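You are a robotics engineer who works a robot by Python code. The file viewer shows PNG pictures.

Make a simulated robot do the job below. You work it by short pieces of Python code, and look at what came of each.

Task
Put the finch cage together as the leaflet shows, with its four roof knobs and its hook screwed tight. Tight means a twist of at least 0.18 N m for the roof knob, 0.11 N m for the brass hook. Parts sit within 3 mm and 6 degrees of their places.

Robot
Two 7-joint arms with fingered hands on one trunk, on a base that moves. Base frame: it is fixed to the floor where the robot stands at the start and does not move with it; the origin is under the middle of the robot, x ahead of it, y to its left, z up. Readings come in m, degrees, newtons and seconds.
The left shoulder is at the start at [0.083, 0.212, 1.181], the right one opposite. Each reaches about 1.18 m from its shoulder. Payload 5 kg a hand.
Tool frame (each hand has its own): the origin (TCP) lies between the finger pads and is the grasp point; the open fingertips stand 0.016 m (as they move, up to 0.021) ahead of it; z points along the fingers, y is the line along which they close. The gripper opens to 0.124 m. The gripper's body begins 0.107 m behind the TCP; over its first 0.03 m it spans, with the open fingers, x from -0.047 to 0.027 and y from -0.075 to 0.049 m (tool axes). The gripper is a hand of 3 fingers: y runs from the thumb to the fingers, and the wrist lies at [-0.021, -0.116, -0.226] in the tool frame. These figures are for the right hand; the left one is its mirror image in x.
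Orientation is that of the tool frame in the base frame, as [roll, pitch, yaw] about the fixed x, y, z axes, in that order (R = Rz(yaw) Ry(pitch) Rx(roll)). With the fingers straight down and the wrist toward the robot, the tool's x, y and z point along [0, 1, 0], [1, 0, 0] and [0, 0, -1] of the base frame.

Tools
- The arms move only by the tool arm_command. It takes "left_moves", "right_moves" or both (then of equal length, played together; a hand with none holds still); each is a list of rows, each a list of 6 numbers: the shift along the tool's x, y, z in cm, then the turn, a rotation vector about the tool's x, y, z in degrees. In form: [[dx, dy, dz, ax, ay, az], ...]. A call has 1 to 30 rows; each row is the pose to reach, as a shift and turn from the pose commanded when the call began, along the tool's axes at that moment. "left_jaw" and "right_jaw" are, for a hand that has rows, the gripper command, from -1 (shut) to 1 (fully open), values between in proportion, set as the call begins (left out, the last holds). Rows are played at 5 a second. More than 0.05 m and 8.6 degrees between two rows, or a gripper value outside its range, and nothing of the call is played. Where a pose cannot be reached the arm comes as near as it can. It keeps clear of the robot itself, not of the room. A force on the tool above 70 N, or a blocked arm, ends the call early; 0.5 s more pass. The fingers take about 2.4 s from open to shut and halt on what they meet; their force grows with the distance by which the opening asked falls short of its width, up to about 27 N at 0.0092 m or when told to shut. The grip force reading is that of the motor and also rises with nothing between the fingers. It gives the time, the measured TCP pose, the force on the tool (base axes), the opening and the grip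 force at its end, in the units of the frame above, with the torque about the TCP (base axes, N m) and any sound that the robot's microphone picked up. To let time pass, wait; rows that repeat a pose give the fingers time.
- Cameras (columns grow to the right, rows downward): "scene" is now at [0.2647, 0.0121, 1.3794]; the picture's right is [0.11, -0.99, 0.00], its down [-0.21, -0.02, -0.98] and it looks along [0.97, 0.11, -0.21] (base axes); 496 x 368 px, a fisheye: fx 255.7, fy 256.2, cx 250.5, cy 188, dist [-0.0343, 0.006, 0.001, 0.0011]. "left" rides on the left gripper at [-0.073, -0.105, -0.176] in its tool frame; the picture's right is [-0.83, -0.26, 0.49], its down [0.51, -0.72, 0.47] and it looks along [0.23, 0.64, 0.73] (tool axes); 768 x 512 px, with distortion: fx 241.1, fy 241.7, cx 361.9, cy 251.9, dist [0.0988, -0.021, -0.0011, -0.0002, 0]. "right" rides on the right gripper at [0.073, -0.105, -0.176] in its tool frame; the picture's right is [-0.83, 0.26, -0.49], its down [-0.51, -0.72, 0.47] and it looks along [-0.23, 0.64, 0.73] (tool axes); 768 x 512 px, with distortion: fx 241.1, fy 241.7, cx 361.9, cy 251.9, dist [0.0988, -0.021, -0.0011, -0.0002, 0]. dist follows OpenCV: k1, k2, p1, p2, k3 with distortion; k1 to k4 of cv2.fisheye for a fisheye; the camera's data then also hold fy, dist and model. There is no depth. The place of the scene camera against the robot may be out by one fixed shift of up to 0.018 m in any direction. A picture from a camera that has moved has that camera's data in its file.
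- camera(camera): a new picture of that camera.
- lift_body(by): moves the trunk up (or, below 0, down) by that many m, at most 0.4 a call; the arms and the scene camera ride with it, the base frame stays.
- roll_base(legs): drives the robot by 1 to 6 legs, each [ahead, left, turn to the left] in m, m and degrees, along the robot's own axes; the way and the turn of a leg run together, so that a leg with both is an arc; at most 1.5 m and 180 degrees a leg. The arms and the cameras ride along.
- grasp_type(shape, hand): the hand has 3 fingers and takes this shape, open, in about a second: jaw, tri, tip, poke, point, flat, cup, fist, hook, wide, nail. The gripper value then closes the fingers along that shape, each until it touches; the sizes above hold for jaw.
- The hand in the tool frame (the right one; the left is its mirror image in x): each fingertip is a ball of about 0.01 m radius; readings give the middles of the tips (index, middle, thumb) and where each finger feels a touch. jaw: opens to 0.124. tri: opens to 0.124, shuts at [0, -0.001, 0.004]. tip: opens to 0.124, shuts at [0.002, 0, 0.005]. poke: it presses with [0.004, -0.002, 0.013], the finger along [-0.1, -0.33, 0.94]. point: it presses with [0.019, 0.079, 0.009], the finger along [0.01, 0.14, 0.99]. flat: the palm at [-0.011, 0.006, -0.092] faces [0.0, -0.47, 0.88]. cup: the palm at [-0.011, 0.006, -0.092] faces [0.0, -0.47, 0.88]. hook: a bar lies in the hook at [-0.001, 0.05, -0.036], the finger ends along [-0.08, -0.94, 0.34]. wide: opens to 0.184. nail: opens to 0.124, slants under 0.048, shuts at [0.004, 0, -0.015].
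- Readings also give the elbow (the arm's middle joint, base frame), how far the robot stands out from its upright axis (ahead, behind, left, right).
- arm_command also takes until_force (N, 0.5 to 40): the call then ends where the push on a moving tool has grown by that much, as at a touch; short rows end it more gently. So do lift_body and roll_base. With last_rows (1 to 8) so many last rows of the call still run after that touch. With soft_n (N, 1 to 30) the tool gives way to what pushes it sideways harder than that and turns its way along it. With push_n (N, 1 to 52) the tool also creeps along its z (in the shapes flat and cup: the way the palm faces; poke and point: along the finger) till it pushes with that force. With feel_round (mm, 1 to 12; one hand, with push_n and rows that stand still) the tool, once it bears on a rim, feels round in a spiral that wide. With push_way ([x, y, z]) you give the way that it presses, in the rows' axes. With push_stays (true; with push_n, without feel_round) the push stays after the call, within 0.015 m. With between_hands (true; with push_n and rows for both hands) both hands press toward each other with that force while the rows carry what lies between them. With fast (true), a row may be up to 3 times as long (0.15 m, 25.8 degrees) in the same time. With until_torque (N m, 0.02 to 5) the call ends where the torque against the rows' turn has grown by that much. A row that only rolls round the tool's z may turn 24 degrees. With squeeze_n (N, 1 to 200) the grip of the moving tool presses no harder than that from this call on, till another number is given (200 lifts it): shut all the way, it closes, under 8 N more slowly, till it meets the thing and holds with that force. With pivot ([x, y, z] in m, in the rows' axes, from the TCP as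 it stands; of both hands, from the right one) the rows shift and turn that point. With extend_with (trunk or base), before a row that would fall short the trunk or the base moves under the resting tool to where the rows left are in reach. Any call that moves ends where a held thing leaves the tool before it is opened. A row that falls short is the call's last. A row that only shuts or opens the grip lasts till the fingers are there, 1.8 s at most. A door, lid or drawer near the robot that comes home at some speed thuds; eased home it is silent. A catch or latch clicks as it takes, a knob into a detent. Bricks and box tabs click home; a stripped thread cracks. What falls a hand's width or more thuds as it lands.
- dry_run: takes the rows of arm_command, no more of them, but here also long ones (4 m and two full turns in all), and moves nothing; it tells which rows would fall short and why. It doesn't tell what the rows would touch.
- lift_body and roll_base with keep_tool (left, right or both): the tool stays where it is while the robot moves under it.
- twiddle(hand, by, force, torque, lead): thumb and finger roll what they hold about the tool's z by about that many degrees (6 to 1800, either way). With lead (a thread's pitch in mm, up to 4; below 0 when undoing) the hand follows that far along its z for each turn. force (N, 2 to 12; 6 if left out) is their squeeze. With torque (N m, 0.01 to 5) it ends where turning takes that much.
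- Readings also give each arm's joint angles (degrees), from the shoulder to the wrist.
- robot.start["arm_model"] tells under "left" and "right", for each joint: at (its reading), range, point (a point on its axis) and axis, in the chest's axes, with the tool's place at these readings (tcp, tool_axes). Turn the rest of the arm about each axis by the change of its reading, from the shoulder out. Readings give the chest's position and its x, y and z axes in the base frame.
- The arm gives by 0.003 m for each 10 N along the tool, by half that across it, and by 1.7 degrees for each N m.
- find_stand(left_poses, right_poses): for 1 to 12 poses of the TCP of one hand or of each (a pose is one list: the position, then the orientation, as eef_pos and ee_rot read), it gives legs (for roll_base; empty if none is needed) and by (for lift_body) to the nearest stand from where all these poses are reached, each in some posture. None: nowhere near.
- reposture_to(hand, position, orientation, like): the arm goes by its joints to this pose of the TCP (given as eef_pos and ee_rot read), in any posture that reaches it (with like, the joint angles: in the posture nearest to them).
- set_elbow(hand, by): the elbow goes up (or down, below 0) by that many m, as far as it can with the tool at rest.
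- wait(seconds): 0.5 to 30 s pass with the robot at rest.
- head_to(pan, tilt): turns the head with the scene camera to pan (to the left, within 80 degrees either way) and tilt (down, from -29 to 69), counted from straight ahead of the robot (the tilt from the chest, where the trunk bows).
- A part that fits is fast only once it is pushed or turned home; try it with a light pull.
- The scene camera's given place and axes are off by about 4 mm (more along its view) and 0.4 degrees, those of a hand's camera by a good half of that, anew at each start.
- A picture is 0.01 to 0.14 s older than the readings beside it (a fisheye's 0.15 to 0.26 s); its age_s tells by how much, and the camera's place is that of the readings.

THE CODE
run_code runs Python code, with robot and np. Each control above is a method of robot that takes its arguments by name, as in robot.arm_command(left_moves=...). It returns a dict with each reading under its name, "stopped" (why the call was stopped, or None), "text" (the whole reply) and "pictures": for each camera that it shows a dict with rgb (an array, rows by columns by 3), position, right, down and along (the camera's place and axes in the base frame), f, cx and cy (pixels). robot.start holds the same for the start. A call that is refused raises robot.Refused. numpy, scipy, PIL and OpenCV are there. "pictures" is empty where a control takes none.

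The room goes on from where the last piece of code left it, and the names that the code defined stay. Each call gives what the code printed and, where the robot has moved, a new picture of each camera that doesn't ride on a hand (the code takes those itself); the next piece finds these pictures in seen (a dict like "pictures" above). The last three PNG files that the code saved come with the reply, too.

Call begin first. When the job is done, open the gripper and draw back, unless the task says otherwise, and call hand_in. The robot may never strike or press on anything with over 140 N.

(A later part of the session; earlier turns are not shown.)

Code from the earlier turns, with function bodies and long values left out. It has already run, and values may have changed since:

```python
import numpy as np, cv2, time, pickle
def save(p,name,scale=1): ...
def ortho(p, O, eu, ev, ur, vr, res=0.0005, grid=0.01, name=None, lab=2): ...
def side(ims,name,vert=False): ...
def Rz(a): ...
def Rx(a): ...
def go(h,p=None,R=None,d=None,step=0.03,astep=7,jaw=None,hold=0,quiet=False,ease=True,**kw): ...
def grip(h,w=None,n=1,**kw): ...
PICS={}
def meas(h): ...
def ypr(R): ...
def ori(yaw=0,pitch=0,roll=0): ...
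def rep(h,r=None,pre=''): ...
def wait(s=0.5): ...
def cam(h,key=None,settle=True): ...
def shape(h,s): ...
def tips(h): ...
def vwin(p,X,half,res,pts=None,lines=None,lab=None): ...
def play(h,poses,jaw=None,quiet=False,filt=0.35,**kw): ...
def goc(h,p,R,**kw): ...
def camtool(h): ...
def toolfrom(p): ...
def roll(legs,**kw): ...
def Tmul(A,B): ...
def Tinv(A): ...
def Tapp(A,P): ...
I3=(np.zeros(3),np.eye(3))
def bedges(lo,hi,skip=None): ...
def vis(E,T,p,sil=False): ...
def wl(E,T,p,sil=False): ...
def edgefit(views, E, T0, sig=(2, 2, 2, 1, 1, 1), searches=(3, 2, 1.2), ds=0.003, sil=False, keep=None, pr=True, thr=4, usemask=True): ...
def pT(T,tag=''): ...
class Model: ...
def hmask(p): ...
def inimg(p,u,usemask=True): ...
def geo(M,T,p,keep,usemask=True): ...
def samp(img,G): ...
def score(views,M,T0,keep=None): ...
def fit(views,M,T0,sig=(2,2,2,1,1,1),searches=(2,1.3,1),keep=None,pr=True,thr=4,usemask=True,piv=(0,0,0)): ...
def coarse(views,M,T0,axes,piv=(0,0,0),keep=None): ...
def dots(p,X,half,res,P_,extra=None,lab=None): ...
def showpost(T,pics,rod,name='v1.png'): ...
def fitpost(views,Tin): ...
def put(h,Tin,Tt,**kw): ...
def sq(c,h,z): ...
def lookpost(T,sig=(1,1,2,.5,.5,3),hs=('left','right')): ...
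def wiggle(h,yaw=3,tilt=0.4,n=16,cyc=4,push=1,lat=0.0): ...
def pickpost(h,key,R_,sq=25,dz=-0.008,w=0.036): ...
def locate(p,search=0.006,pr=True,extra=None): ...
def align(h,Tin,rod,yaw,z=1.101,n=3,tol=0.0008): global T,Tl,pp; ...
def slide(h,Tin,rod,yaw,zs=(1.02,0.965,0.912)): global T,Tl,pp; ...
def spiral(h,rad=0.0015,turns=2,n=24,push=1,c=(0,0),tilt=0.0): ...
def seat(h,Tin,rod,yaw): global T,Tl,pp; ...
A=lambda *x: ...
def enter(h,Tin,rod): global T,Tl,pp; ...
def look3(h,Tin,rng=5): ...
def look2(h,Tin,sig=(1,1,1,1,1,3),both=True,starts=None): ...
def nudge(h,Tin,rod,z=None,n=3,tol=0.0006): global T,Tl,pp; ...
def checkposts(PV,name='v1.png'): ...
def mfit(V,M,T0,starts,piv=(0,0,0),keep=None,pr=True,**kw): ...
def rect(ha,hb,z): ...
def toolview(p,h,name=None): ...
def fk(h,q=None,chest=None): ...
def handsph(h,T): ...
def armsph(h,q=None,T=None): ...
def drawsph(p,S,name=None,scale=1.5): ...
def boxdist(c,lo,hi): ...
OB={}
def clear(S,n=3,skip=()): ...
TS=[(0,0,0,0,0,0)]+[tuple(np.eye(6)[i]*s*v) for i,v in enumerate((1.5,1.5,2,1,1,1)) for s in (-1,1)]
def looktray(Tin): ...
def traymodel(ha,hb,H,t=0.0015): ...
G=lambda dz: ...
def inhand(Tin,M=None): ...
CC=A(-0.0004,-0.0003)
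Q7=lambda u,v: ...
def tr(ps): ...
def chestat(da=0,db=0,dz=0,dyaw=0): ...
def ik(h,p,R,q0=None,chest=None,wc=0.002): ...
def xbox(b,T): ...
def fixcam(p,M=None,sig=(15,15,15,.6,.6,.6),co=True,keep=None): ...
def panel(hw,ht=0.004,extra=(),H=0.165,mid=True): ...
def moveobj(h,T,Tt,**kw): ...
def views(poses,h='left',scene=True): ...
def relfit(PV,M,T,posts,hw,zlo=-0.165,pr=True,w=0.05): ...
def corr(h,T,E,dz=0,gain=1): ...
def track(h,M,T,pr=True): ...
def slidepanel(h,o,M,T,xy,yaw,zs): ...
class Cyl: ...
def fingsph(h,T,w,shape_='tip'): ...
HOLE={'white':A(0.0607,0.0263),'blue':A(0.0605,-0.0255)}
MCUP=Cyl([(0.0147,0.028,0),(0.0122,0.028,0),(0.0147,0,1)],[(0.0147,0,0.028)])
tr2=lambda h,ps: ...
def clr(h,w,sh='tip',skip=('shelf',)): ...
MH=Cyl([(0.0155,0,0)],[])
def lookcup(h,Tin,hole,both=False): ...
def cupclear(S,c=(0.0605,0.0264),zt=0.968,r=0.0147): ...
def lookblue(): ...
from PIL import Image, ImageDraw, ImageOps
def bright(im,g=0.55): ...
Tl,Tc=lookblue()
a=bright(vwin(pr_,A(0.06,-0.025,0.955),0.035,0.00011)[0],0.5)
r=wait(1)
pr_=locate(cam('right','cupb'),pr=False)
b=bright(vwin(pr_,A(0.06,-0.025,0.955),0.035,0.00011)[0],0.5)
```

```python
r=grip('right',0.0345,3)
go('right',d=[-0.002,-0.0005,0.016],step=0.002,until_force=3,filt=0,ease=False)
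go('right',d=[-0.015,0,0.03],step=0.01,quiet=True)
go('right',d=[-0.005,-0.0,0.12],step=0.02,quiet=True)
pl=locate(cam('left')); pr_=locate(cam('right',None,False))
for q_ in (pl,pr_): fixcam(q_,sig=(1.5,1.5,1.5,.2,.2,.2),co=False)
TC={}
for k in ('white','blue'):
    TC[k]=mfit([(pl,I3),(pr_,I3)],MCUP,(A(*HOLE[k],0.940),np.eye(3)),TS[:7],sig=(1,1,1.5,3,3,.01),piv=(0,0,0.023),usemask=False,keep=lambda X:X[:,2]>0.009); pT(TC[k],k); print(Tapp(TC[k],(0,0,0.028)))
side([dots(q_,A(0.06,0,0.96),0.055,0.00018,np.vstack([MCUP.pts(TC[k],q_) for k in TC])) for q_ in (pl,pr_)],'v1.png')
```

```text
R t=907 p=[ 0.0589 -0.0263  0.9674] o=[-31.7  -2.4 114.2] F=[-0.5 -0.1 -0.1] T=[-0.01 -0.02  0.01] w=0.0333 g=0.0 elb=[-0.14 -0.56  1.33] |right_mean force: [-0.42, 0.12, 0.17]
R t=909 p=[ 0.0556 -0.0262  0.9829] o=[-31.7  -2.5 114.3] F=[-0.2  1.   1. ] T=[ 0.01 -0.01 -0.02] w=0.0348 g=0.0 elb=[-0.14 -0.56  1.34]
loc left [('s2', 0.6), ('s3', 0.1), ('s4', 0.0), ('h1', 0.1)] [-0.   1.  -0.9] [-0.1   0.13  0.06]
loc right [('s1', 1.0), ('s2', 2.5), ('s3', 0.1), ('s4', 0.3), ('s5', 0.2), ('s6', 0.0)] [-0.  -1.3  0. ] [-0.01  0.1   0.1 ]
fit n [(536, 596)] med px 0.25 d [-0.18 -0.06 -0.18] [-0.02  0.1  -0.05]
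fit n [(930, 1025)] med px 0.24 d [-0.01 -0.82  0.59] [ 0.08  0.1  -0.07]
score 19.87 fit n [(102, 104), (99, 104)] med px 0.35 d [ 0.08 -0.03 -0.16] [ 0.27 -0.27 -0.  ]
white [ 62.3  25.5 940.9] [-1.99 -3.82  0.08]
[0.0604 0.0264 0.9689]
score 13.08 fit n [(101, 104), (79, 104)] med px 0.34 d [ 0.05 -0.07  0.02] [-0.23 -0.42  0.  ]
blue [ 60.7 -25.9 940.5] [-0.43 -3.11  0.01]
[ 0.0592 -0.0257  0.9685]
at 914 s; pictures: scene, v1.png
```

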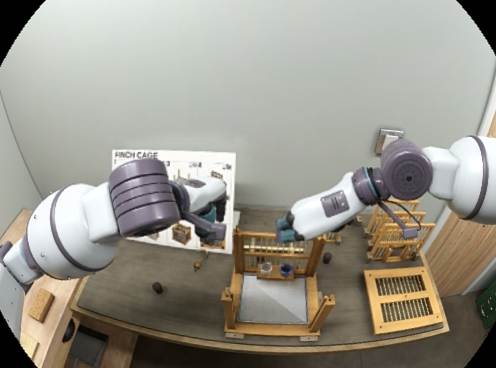

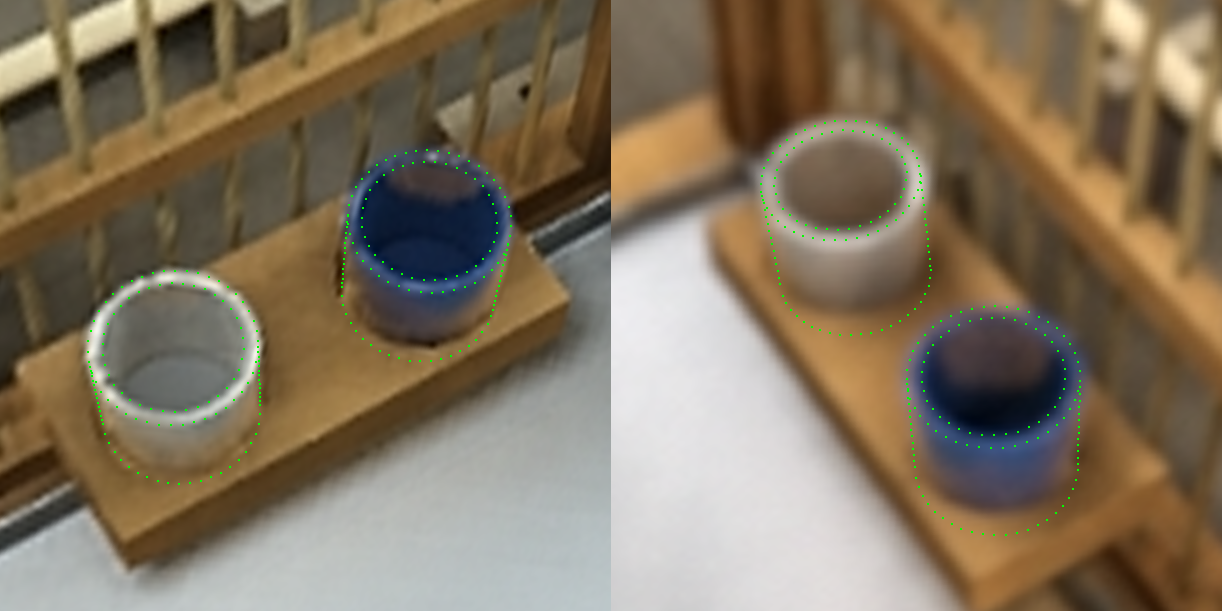

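```python
OB['cups']=((0.045,-0.041,0.94),(0.076,0.042,0.969))
PR=[(A(0.06,-0.15,1.17),ori(70,10)),(A(0.15,-0.3,1.17),ori(30,4)),(A(0.23,-0.389,1.13),ori(0,4)),(A(0.247,-0.389,1.0535),ori(0,4)),(A(0.247,-0.389,1.28),ori(0,4))]
tr2('right',PR)
for T_ in PR: 
    q=ik('right',*T_); print(np.round(q[0]),q[1:],clear(armsph('right',q[0],T_),2))
for z in (1.28,1.067):
    T_=(A(0,-0.1,z),ori(90,4)); q=ik('right',*T_); print(np.round(q[0]),q[1:],clear(armsph('right',q[0],T_),2))
for T_ in [(A(0.2,-0.1,1.15),ori(-80,20)),(A(0.22,-0.15,1.15),ori(-90,30)),(A(0.1,-0.15,1.17),ori(-45,20))]:
    q=ik('left',*T_); print(np.round(q[0]),q[1:],clear(armsph('left',q[0],T_),2)); tr2('left',[T_])
```

```text
every row is in reach
[ 75.  67. -56. 124. 100. -58. -19.] (np.float64(5.5886098915346806e-05), np.float64(19.524505030286278)) [(0.169, 6, 'rodBR'), (0.171, 7, 'rodBR')]
[ 84.  75. -65. 118.  80. -59.  14.] (np.float64(2.6556393280930603e-05), np.float64(25.86161524429164)) [(0.162, 7, 'switch'), (0.177, 7, 'wall')]
[ 86.  72. -71. 109.  60. -62.  42.] (np.float64(2.3926096376572366e-05), np.float64(34.807686152456085)) [(0.091, 6, 'switch'), (0.093, 7, 'switch')]
[ 80.  69. -74. 106.  54. -56.  44.] (np.float64(0.0001282518145362634), np.float64(38.41290087682766)) [(0.073, 11, 'rack'), (0.074, 6, 'switch')]
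[105.  69. -77. 104.  71. -72.  37.] (np.float64(1.851270539396122e-05), np.float64(40.06790620080348)) [(0.092, 6, 'wall'), (0.092, 7, 'wall')]
[ 94.  58. -60. 124. 115. -73. -23.] (np.float64(3.229403711561056e-05), np.float64(20.120787039564973)) [(0.278, 7, 'rodBR'), (0.278, 11, 'rodBR')]
[ 71.  60. -63. 126.  98. -62. -33.] (np.float64(5.9385517126702965e-05), np.float64(17.964985706600515)) [(0.077, 7, 'rodBR'), (0.089, 5, 'rodBR')]
[ 75.  29. -57.  98.  89. -58. -24.] (np.float64(7.181625673832689e-06), np.float64(45.94509780788256)) [(0.129, 14, 'leaf8'), (0.131, 5, 'wall')]
every row is in reach
[ 70.  19. -49.  87.  99. -61. -43.] (np.float64(7.456052306926999e-05), np.float64(42.46834475529625)) [(0.076, 14, 'leaf8'), (0.078, 13, 'leaf8')]
every row is in reach
[ 88.  30. -77. 124.  39. -63.  54.] (np.float64(4.9707982575939066e-05), np.float64(19.563197805148533)) [(0.142, 11, 'rodBR'), (0.162, 11, 'postBR')]
every row is in reach
at 914 s; pictures: scene
```

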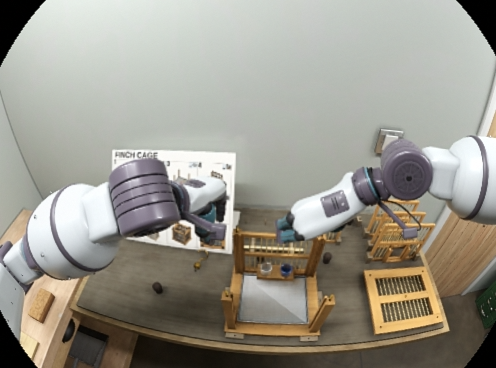

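```python
go('right',*PR[0],quiet=True); go('right',*PR[1],quiet=True); go('right',A(0.23,-0.389,1.15),ori(0,4),quiet=True)
shape('right','tri'); grip('right',0.022,2,squeeze_n=16)
go('left',d=[0,0,0.04],quiet=True)
go('left',A(0.22,-0.13,1.14),ori(-90,25))
pl=locate(cam('left','k1')); pr_=locate(cam('right','k2',False))
save(pl,'l.png',1.5); save(pr_,'r.png',1.5)
```

```text
R t=921 p=[ 0.2313 -0.389   1.1489] o=[-0.2 -4.1  0.1] F=[-0.8  0.4  1. ] T=[ 0.03 -0.01  0.02] w=0.1194 g=0.1 elb=[-0.28 -0.64  1.42]
R t=923 p=[ 0.2312 -0.389   1.149 ] o=[-0.2 -4.1  0.1] F=[ 0.7 -0.2  0.2] T=[ 0.01  0.02 -0.01] w=0.0226 g=0.1 elb=[-0.28 -0.64  1.42] |right_mean force: [0.21, 0.08, -0.08]
L t=928 p=[ 0.2183 -0.1298  1.14  ] o=[  0.2 -25.1 -90. ] F=[-0.8 -0.2  0.2] T=[-0.03 -0.03  0.02] w=0.0358 g=0.2 elb=[-0.05  0.37  1.15]
loc left [('s2', 0.1), ('s4', 0.1), ('h1', 0.1), ('h3', 0.1)] [ 0.4  0.3 -1. ] [-0.16  0.12 -0.03]
no landmarks
at 928 s; pictures: scene, l.png, r.png
```

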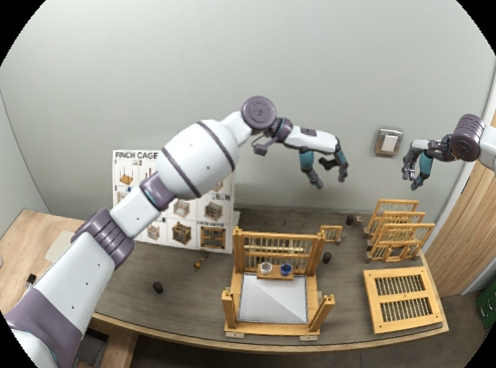

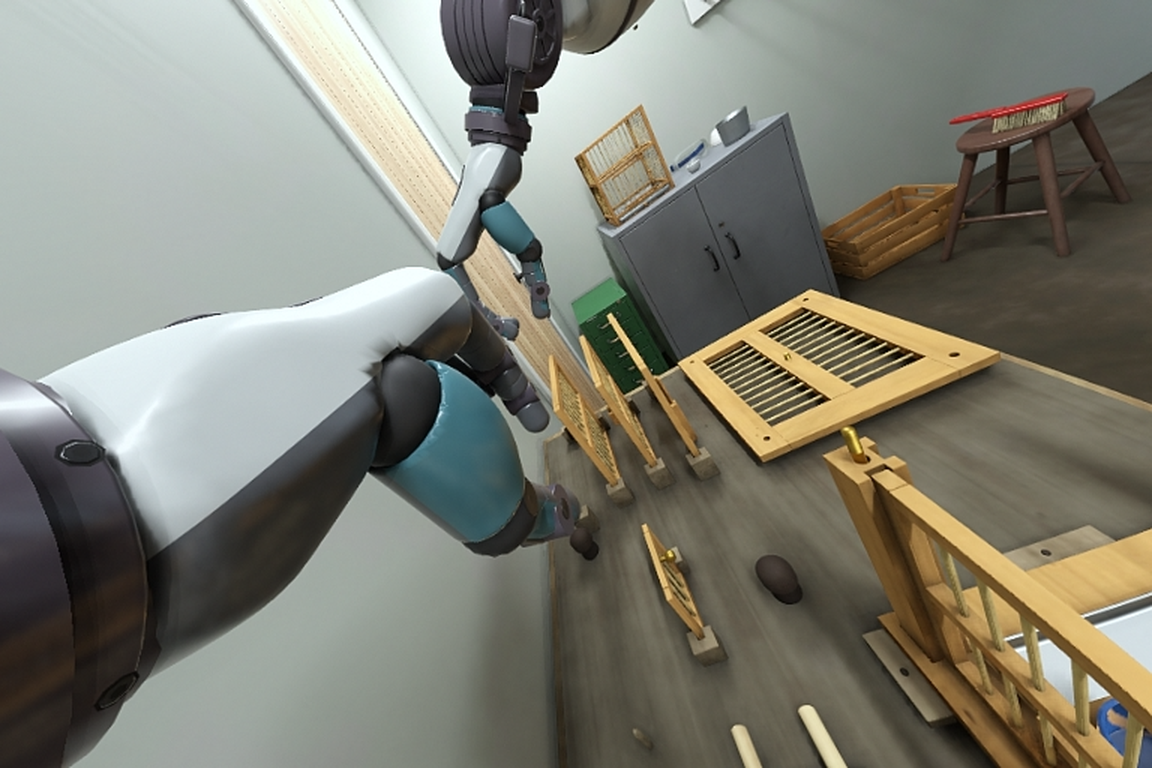

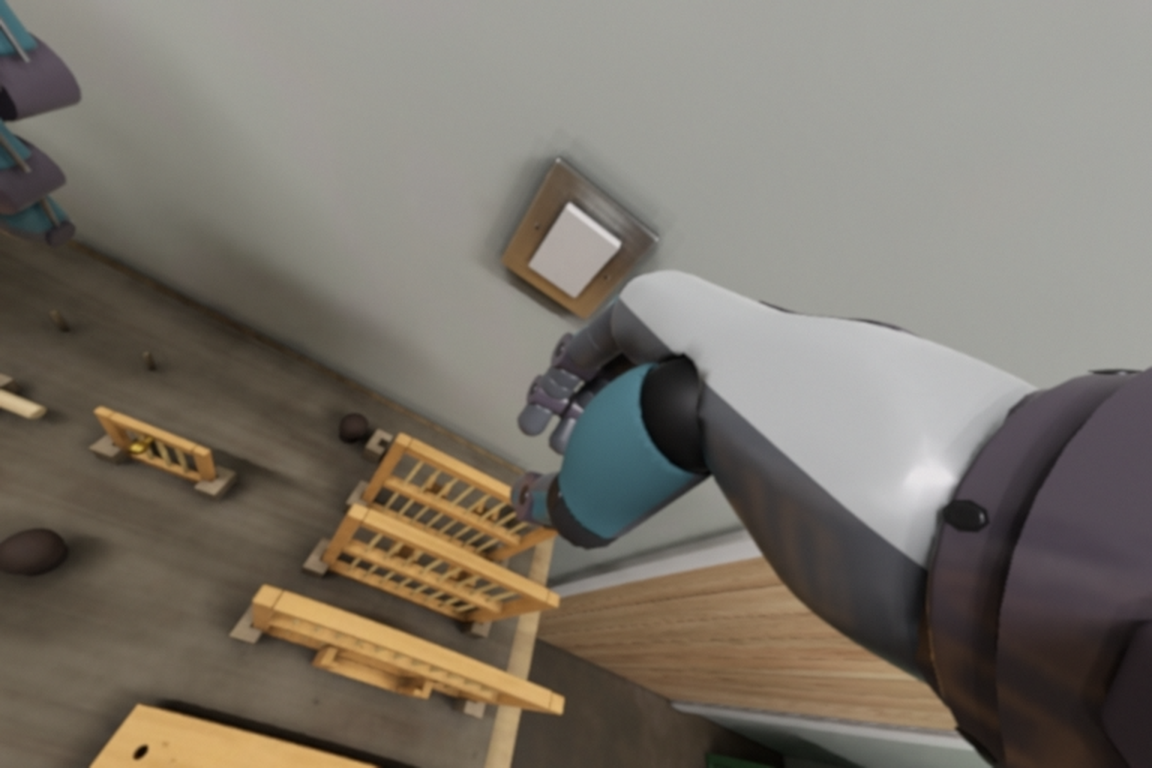

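```python
MS0=panel(0.078)
ps=cam('scene','k3',False)
try: fixcam(ps,sig=(3,3,3,.3,.3,.3),co=False)
except Exception as e: print(e)
V=[(pl,I3),(pr_,I3)]
TSd={}
for k,a in (('far',0.247),('mid',0.193)):
    TSd[k]=mfit(V,MS0,(A(a,-0.389,1.057),np.eye(3)),TS,sig=(2,2,2,1,1,1),piv=(0,0,-0.05)); pT(TSd[k],k)
side([dots(q_,A(0.22,-0.389,0.99),0.12,0.00035,np.vstack([MS0.pts(TSd[k],q_) for k in TSd])) for q_ in (pl,pr_)],'v1.png')
ortho(pr_,A(0.256,-0.389,0.98),(0,-1,0),(0,0,1),(-0.09,0.09),(-0.09,0.09),0.00025,name='v2.png')
```

```text
fit n [(1040, 1093)] med px 0.25 d [-0.27  0.13  0.77] [0.01 0.03 0.23]
score 11.44 fit n [(557, 574), (422, 491)] med px 0.32 d [-0.08  0.08  0.35] [ 0.02 -0.1  -0.02]
far [ 247.5 -389.7 1059.7] [ 0.87 -0.31  0.65]
score 13.26 fit n [(521, 540), (426, 530)] med px 0.24 d [-0.05  0.04  0.31] [ 0.12 -0.02  0.01]
mid [ 192.3 -389.8 1063.1] [ 0.42 -0.31  0.16]
at 928 s; pictures: v1.png, v2.png
```

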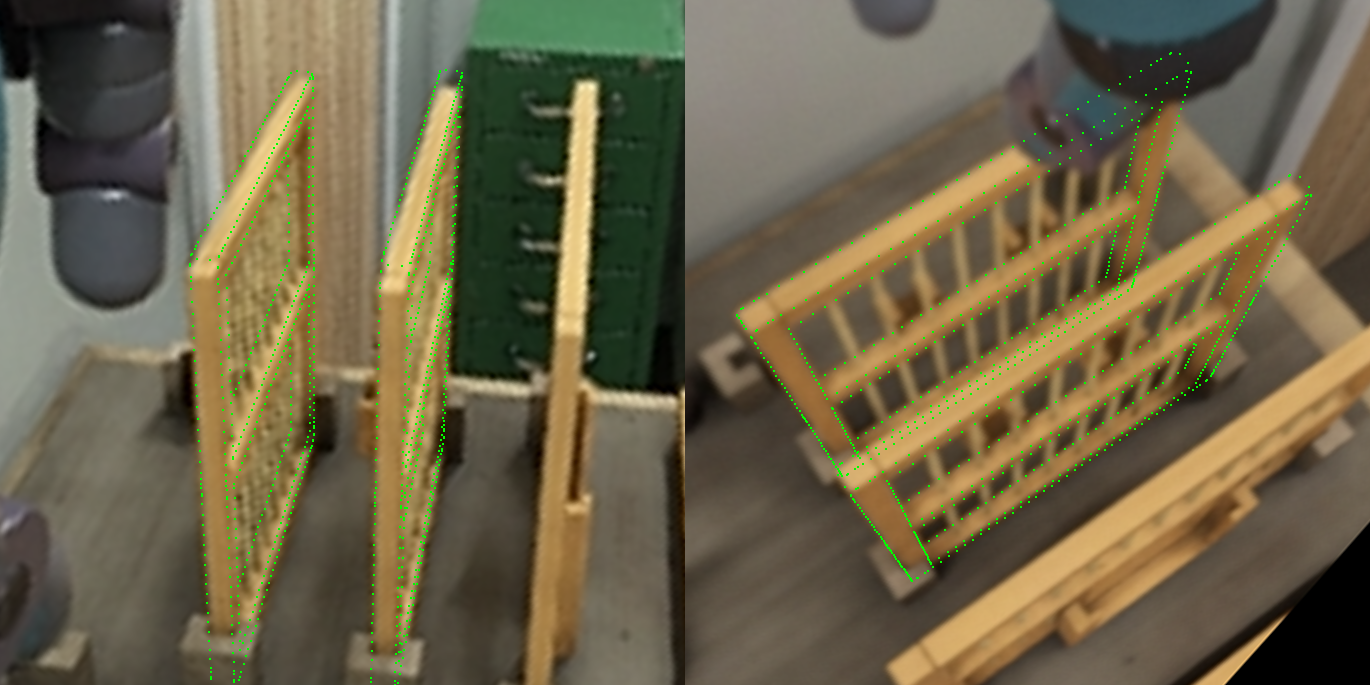

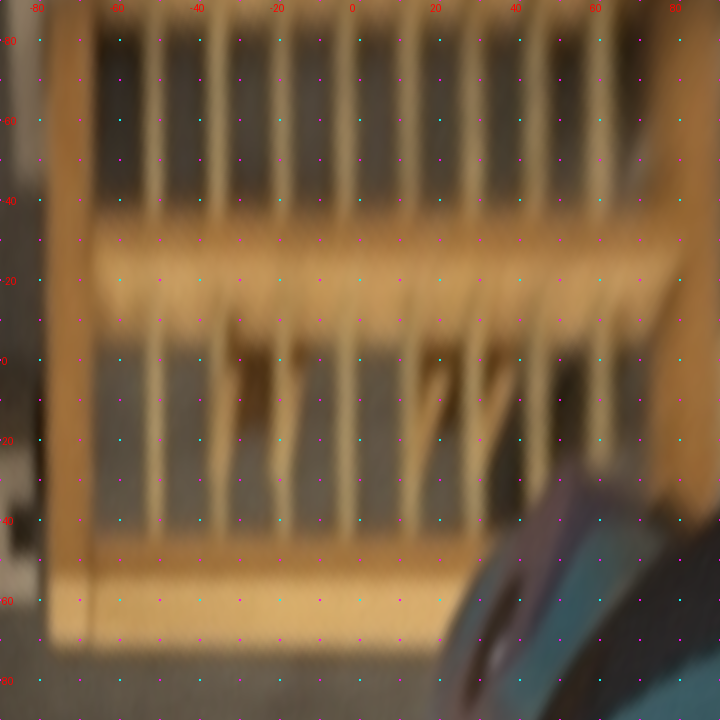

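```python
TSd['far']=mfit([(pl,I3)],MS0,(A(0.247,-0.389,1.0565),np.eye(3)),TS[:7],sig=(2,2,.3,.1,.5,1),piv=(0,0,-0.05)); pT(TSd['far'],'far')
TSd['mid']=mfit([(pl,I3)],MS0,(A(0.193,-0.389,1.0565),np.eye(3)),TS[:7],sig=(2,2,.3,.1,.5,1),piv=(0,0,-0.05)); pT(TSd['mid'],'mid')
tp=tips('right'); m=meas('right'); loc=(tp-m[0])@m[1]; print(np.round(loc,4)); print(np.round(tp-m[0],4))
midT=((loc[0]+loc[1])/2+loc[2])/2
RG=ori(0,4)
pg=A(TSd['far'][0][0],-0.389,1.0535); pg[0]-=(RG@midT)[0]; print(pg)
go('right',pg+[0,0,0.025],RG,step=0.015,until_force=3)
pl=locate(cam('left')); pr_=cam('right',None,False)
Tr=mfit([(pr_,I3)],MS0,TSd['far'],TS[:7],sig=(2,2,2,.3,.3,.5),piv=(0,0,-0.02)); pT(Tr,'far(right cam)'); pT(toolfrom(pr_),'tool')
tp=tips('right')
side([dots(pl,A(0.247,-0.389,1.05),0.06,0.0002,np.vstack([MS0.pts(TSd['far'],pl),tp])),dots(pr_,A(0.247,-0.37,1.03),0.08,0.00027,np.vstack([MS0.pts(Tr,pr_),tp]))],'v1.png')
```

```text
score 6.68 fit n [(561, 576)] med px 0.27 d [ 0.05 -0.06  0.01] [ 0.08 -0.03 -0.01]
far [ 248.4 -391.3 1054.6] [0.19 0.02 0.72]
score 8.16 fit n [(533, 544)] med px 0.25 d [ 0.02 -0.43 -0.04] [-0.01 -0.02 -0.01]
mid [ 193.3 -394.8 1054.4] [-0.02  0.06 -0.01]
[[ 0.0117  0.0209  0.0054]
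 [-0.012   0.0198  0.0049]
 [-0.0002 -0.0224  0.0025]]
[[ 0.0212  0.0117 -0.0039]
 [ 0.0201 -0.012  -0.0034]
 [-0.0222 -0.0002 -0.0041]]
[ 0.2491 -0.389   1.0535]
R t=932 p=[ 0.2486 -0.3869  1.0778] o=[-0.2 -4.1  0.1] F=[ 0.1  0.2 -0.6] T=[-0.02 -0.03  0.  ] w=0.0222 g=0.0 elb=[-0.25 -0.63  1.4 ]
loc left [('s2', 0.1), ('s4', 0.1), ('h1', 0.1), ('h3', 0.1)] [ 0.3  0.4 -1.1] [-0.15  0.12 -0.04]
score 5.05 fit n [(372, 449)] med px 0.15 d [-0.02  0.04 -0.02] [-0.   -0.01 -0.05]
far(right cam) [ 247.7 -389.6 1055.9] [-0.08 -0.18  0.08]
tool [ 249.1 -387.5 1077. ] [175.87   0.06  90.06]
at 932 s; pictures: scene, v1.png
```

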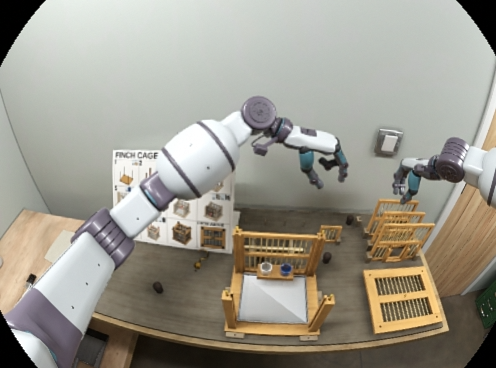

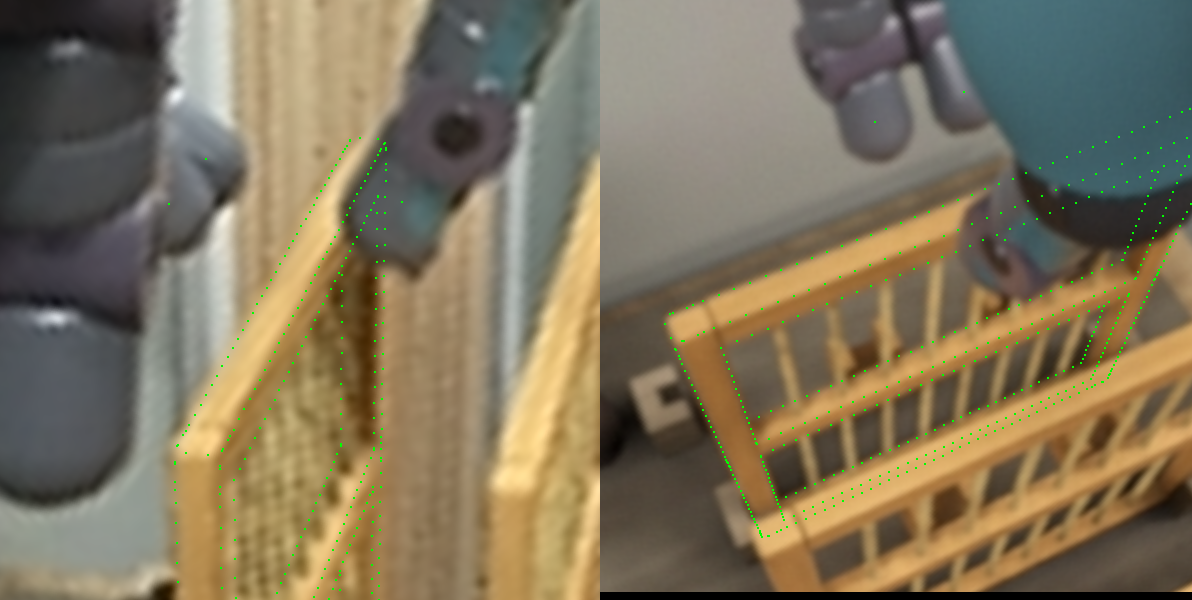

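```python
r=go('right',d=[-0.0007,-0.0021,-0.0228],step=0.004,until_force=3,filt=0)
pr_=cam('right'); Tr=mfit([(pr_,I3)],MS0,Tr,TS[:1],sig=(2,2,2,.3,.3,.5),piv=(0,0,-0.02)); Tl=toolfrom(pr_); pT(Tr,'panel'); pT(Tl,'tool'); print((Tapp(Tl,midT)-Tr[0])*1000)
```

```text
R t=934 p=[ 0.2486 -0.3888  1.0565] o=[-0.2 -4.1  0.1] F=[ 0.5 -0.8  0.4] T=[0.03 0.02 0.02] w=0.0222 g=0.1 elb=[-0.25 -0.63  1.39]
score 5.01 fit n [(374, 425)] med px 0.14 d [ 0.11  0.04 -0.22] [-0.05  0.02 -0.07]
panel [ 249.1 -389.4 1054.8] [-0.32  0.35 -0.09]
tool [ 249.  -390.  1055.8] [175.91   0.06  90.14]
[-0.8432 -0.7506 -2.9024]
at 935 s; pictures: scene
```

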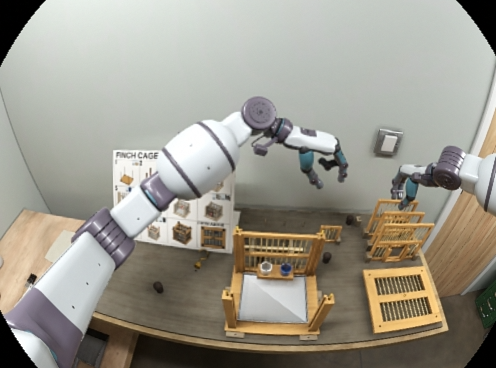

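```python
r=go('right',d=[0.0007,0.0005,-0.002],step=0.001,until_force=3,filt=0,quiet=True)
pr_=cam('right'); Tr=mfit([(pr_,I3)],MS0,Tr,TS[:1],sig=(2,2,2,.3,.3,.5),piv=(0,0,-0.02)); Tl=toolfrom(pr_); print((Tapp(Tl,midT)-Tr[0])*1000)
r=grip('right',None,3,squeeze_n=16)
r=go('right',d=[0,0,0.04],step=0.004,until_force=6,filt=0,hold=1)
pr_=cam('right'); Tl=toolfrom(pr_); Tr=mfit([(pr_,I3)],MS0,(Tr[0]+[0,0,0.04],Tr[1]),TS[:7],sig=(2,2,2,1,1,1),piv=(0,0,-0.02)); pT(Tr,'panel')
TinS=Tmul(Tinv(Tl),Tr); pT(TinS,'in')
pl=locate(cam('left',None,False)); Tq=mfit([(pl,I3)],MS0,Tr,TS[:7],sig=(2,2,2,1,1,1),piv=(0,0,-0.02)); pT(Tq,'panel(left)')
side([dots(pl,A(0.247,-0.389,1.02),0.12,0.0004,MS0.pts(Tq,pl)),dots(pr_,A(0.247,-0.37,1.05),0.1,0.00033,MS0.pts(Tr,pr_))],'v1.png')
```

```text
score 4.99 fit n [(366, 428)] med px 0.13 d [-0.09 -0.01  0.12] [ 0.06 -0.03  0.02]
[ 0.0287 -0.3964 -5.1926]
R t=938 p=[ 0.2503 -0.39    1.0535] o=[-0.2 -4.1  0.2] F=[ 0.8 -0.2 -0.5] T=[-0.04  0.01 -0.02] w=0.005 g=16.0 elb=[-0.25 -0.63  1.39] |right_mean force: [0.15, 0.1, 0.34] |right_touch: [[0.0124, 0.0026, 0.0046], [-0.0122, 0.0027, 0.0043], [-0.0001, -0.0055, 0.0042]]
R t=941 p=[ 0.2492 -0.3888  1.0937] o=[-0.2 -4.1  0.1] F=[-0.3  0.1 -1. ] T=[ 0.    0.01 -0.03] w=0.0042 g=15.6 elb=[-0.25 -0.63  1.4 ] |right_touch: [[0.0124, 0.0027, 0.0042], [-0.012, 0.0031, 0.0033], [-0.0006, -0.0044, 0.0036]]
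score 5.62 fit n [(443, 453)] med px 0.13 d [-0.02  0.01  0.06] [ 0.01 -0.    0.02]
panel [ 248.1 -388.2 1094.8] [ 0.25  0.27 -0.02]
in [ 0.1 -0.3 -1.9] [-179.74   -4.35   90.25]
loc left [('s2', 0.1), ('s4', 0.1), ('h1', 0.1), ('h3', 0.1)] [ 0.4  0.4 -1.1] [-0.16  0.11 -0.04]
score 7.16 fit n [(534, 560)] med px 0.25 d [ 0.13 -0.5  -0.24] [ 0.04  0.01 -0.02]
panel(left) [ 249.8 -390.9 1093.7] [0.07 0.5  0.44]
at 942 s; pictures: scene, v1.png
```

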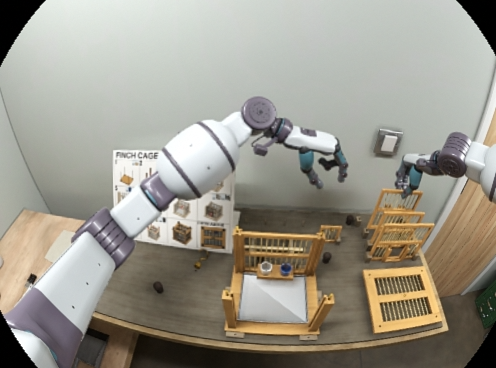

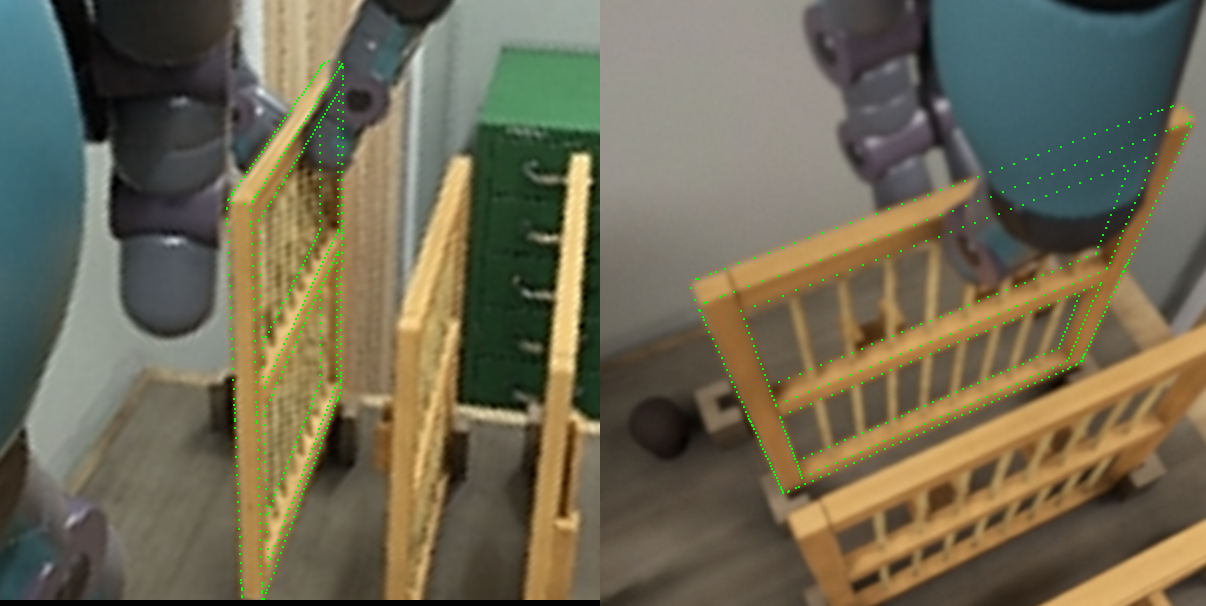

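```python
go('left',A(0.09,0.07,1.14),ori(-70,15),quiet=True)
go('right',d=[0,0,0.185],step=0.025,quiet=True)
TtS=(A(CC[0],-0.1+CC[1],1.28),Rz(90))
P_=[Tmul((A(0.15,-0.3,1.28),Rz(40)),Tinv(TinS)),Tmul(TtS,Tinv(TinS))]
tr2('right',P_)
go('right',*P_[0],step=0.025,astep=5,quiet=True); go('right',*P_[1],step=0.025,astep=5)
pl=locate(cam('left')); pr_=locate(cam('right',None,False)); save(pl,'l.png',1.5); save(pr_,'r.png',1.5)
```

```text
every row is in reach
R t=952 p=[-0.0005 -0.099   1.2804] o=[-0.4 -4.4 89.9] F=[ 0.2  0.5 -0.8] T=[0.   0.03 0.  ] w=0.0034 g=16.3 elb=[-0.21 -0.61  1.46] |right_touch: [[0.0104, 0.0021, 0.0035], [-0.0126, 0.0013, 0.0028], [-0.0003, -0.0056, 0.0039]]
loc left [('s3', 0.3), ('s4', 0.0), ('s5', 1.6), ('s6', 0.2), ('h1', 0.1), ('h3', 0.1)] [ 0.2 -0.6 -0.5] [-0.29  0.03 -0.09]
loc right [('s3', 0.2), ('s4', 0.0), ('s5', 0.1), ('s6', 0.0)] [ 0.1 -0.4 -0.2] [0.15 0.04 0.03]
at 953 s; pictures: scene, l.png, r.png
```

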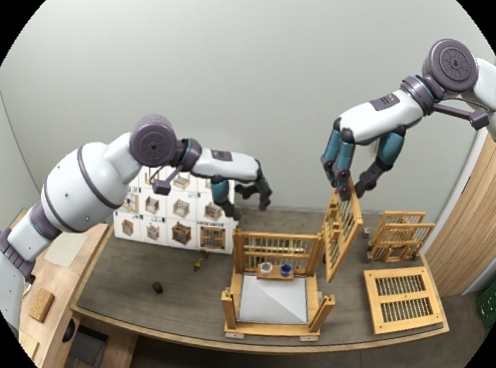

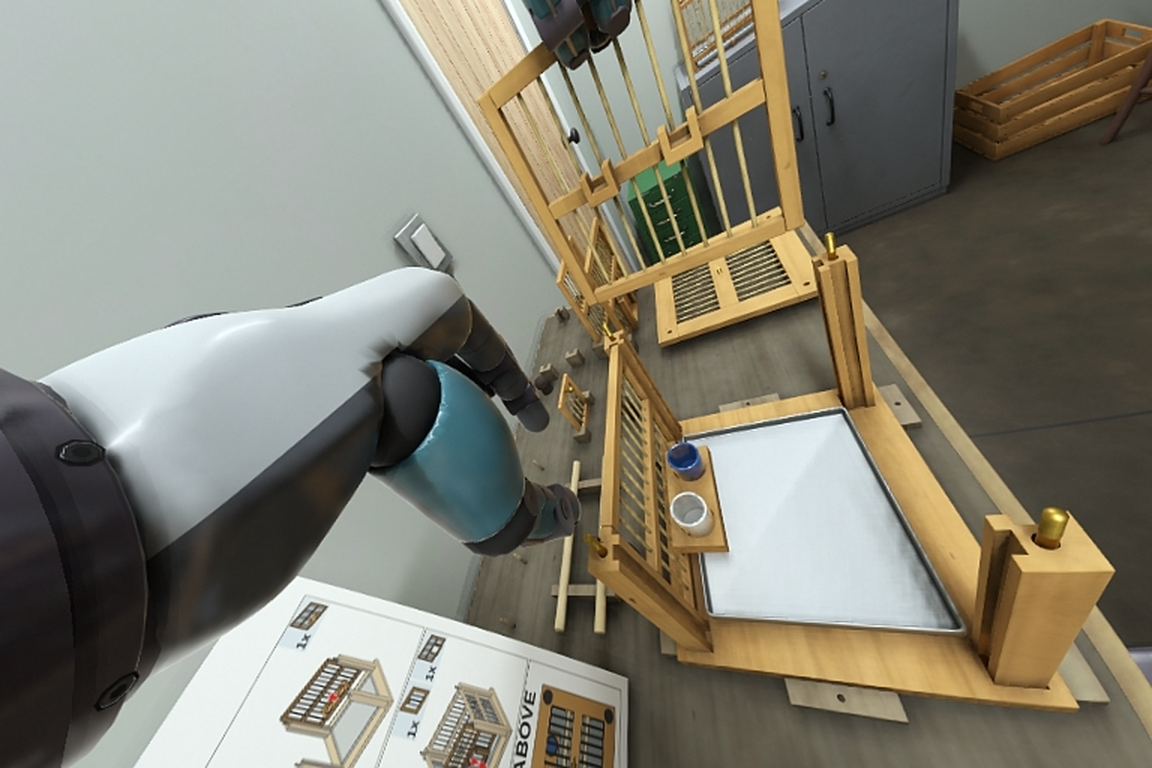

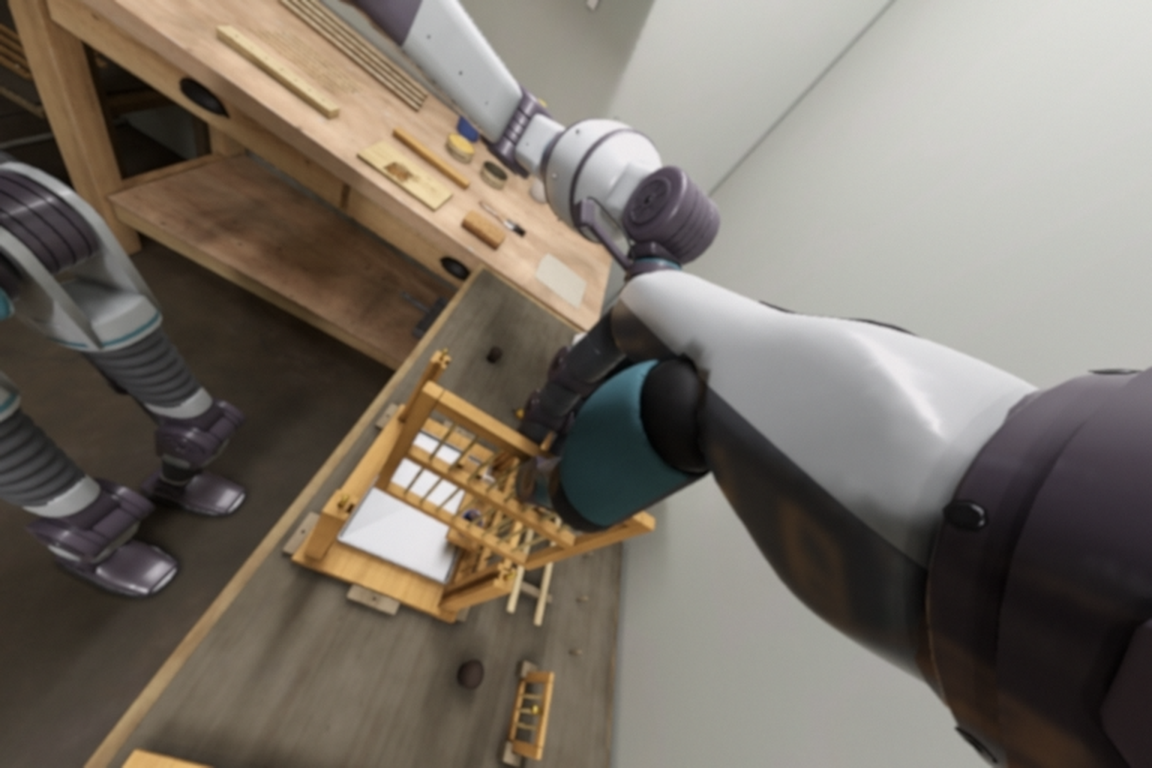

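```python
for q_ in (pl,pr_): fixcam(q_,sig=(1,1,1,.15,.15,.15),co=False)
T=mfit([(pl,I3),(pr_,I3)],MS0,TtS,TS[:7],sig=(2,2,2,1,1,1),piv=(0,0,-0.08)); pT(T,'panel')
ortho(pl,Tapp(T,(0.004,0,-0.08)),T[1][:,1],-T[1][:,2],(-0.05,0.05),(-0.025,0.025),0.0001,grid=0.005,name='v2.png')
ortho(pl,Tapp(T,(0.014,0,-0.08)),T[1][:,1],-T[1][:,2],(-0.05,0.05),(-0.025,0.025),0.0001,grid=0.005,name='v3.png')
PICS['br']=pl; TBR=T
Tt=(A(CC[0],-0.1+CC[1],1.2405),Rz(90))
moveobj('right',T,Tt,step=0.008,until_force=3,hold=1)
PV=[locate(cam('left'),pr=False),locate(cam('right',None,False),pr=False),cam('scene',None,False)]
T,E=relfit(PV,MS0,Tt,['FR','BR'],0.078)
```

```text
fit n [(1071, 1092)] med px 0.25 d [ 0.02 -0.12  0.89] [ 0.13  0.09 -0.15]
fit n [(812, 998)] med px 0.24 d [ 0.17 -0.48  0.46] [0.14 0.06 0.21]
score 9.75 fit n [(429, 488), (266, 462)] med px 0.31 d [-0.11 -0.14 -0.01] [-0.11 -0.17  0.13]
panel [   1.4 -100.6 1280. ] [-0.77  0.11 90.41]
R t=955 p=[-0.0012 -0.0996  1.2474] o=[ 0.2 -4.4 89.9] F=[-1.1 -0.3  0.6] T=[-0.01 -0.05  0.01] w=0.004 g=16.5 elb=[-0.22 -0.6   1.44] STOP:stopped in row 7 (right hand): the force on the tool changed by as much as was asked; the commanded pose now lies on the row's line, as far along as the tool got |right_touch: [[0.0129, 0.0021, 0.0044], [-0.0127, 0.002, 0.0031], [-0.0005, -0.0061, 0.004]] |stopped in row 7 (right hand): the force on the tool changed by as much as was asked; the commanded pose now lies on the row's line, as far along as the tool got
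fit n [(1070, 1092)] med px 0.25 d [ 0.2  -0.13  0.97] [ 0.11  0.03 -0.12]
fit n [(805, 952)] med px 0.19 d [ 0.37 -0.33 -1.09] [0.07 0.07 0.11]
fit n [(1016, 1093)] med px 0.24 d [0.08 0.34 0.3 ] [-0.04 -0.19  0.33]
score 13.62 fit n [(458, 558), (271, 466), (433, 584)] med px 0.26 d [ 0.02 -0.04  0.02] [-0.07  0.04 -0.03]
panel [   0.7  -99.8 1241. ] [-0.27 -0.08 89.53]
FR post top [ -85.5 -100.4 1070.8] corner [ -76.5  -98.9 1075.6] across 1.49  gap to groove floor 3.01  above 4.9
BR post top [  84.3 -100.2 1070.2] corner [  79.5 -100.2 1076.4] across 0.18  gap to groove floor -1.22  above 6.2
at 956 s; pictures: scene, v2.png, v3.png, v1.png
```

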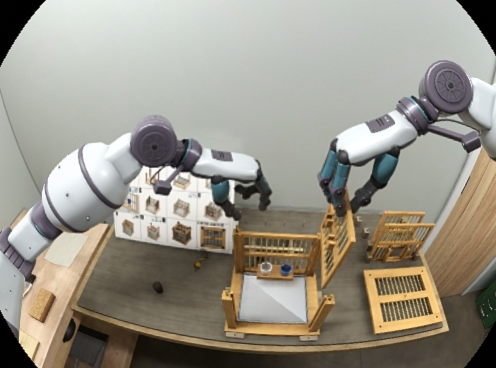

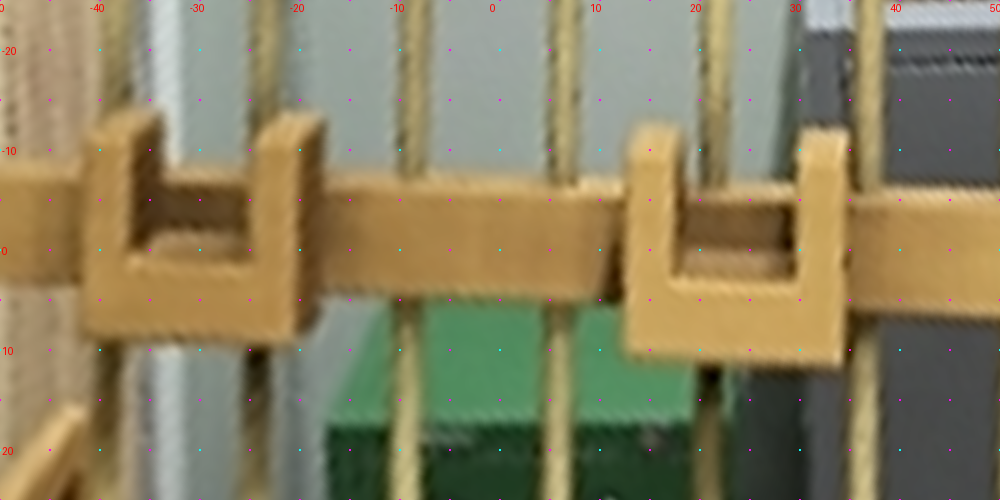

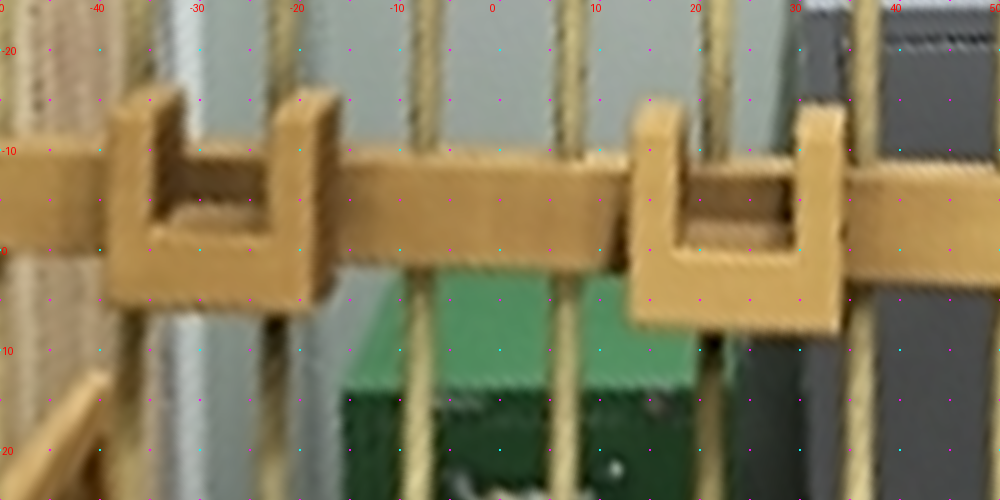

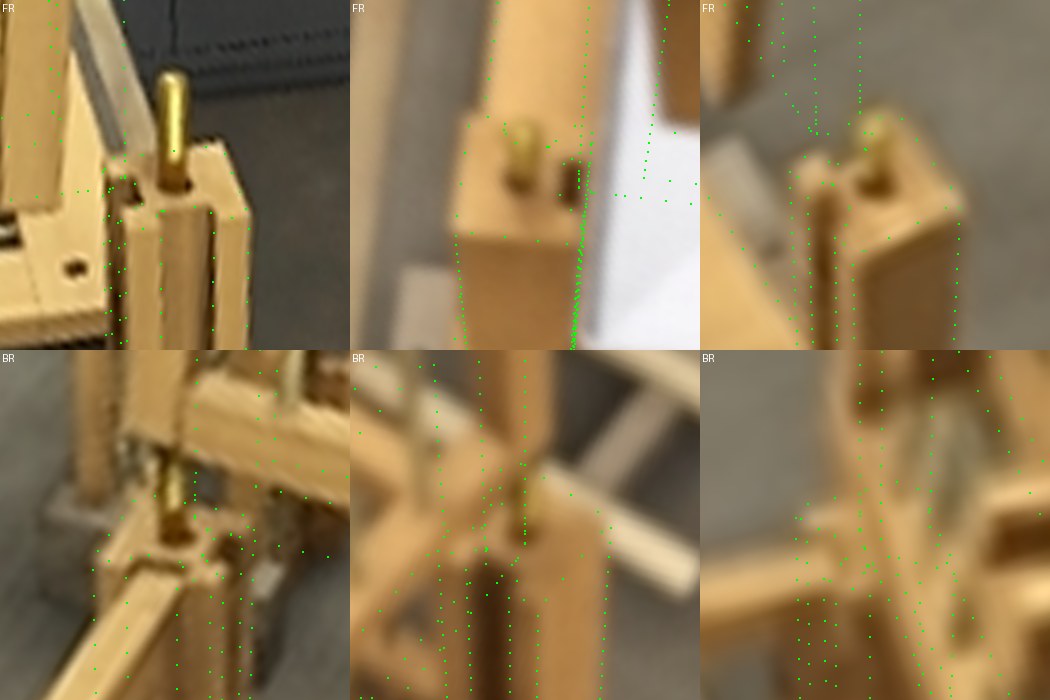

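```python
go('right',d=[0,0,0.012],step=0.004,filt=0,hold=1)
PV=[locate(cam('left'),pr=False),locate(cam('right',None,False),pr=False),cam('scene',None,False)]
for p in PV: fixcam(p,sig=(1,1,1,.15,.15,.15) if p['cam']!='scene' else (3,3,3,.3,.3,.3),co=False)
Tl=toolfrom(PV[1]); T0=Tmul(Tl,TinS); pT(T0,'nominal')
V=[(p,I3) for p in PV]
best=[]
for rx in np.arange(-12,12.1,1.5):
    T1=(T0[0],T0[1]@Rx(rx)); 
    T1=fit(V,MS0,T1,sig=(2,2,2,2,1,1),piv=(0,0,-0.005),pr=False); best.append((score(V,MS0,T1),rx,T1))
for s_,rx,T1 in sorted(best,key=lambda x:-x[0])[:4]: print(round(s_,2),rx,end=' '); pT(T1,'')
T=max(best,key=lambda x:x[0])[2]
side([dots(p,A(0,-0.1,1.16),0.125,0.0005,MS0.pts(T,p)) for p in PV],'v1.png')
```

```text
R t=957 p=[-0.0026 -0.0987  1.2606] o=[ 0.7 -4.9 89.7] F=[ 0.   0.8 -1.2] T=[-0.04 -0.01 -0.02] w=0.0034 g=15.5 elb=[-0.22 -0.61  1.45] |right_touch: [[0.0116, 0.0026, 0.0046], [-0.012, 0.0027, 0.0046], [-0.0007, -0.0058, 0.0043]]
fit n [(1066, 1092)] med px 0.25 d [ 0.16 -0.15  1.18] [ 0.15  0.04 -0.11]
fit n [(831, 958)] med px 0.21 d [-0.06 -0.11 -0.53] [0.14 0.03 0.19]
fit n [(1031, 1093)] med px 0.24 d [-0.02  0.12  0.93] [ 0.01 -0.15  0.28]
nominal [  -2.7  -99.5 1262. ] [ 0.9  -0.43 89.54]
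17.21 -3.0  [  -2.1  -98.6 1261.2] [-1.82 -0.07 89.38]
15.96 -1.5  [  -1.8  -99.2 1261.6] [-1.04 -0.25 89.35]
15.93 -4.5  [  -2.6  -99.  1261.5] [-2.84 -0.35 88.92]
14.13 -6.0  [  -3.1  -99.6 1262.3] [-5.13 -0.65 88.53]
at 958 s; pictures: scene, v1.png
```

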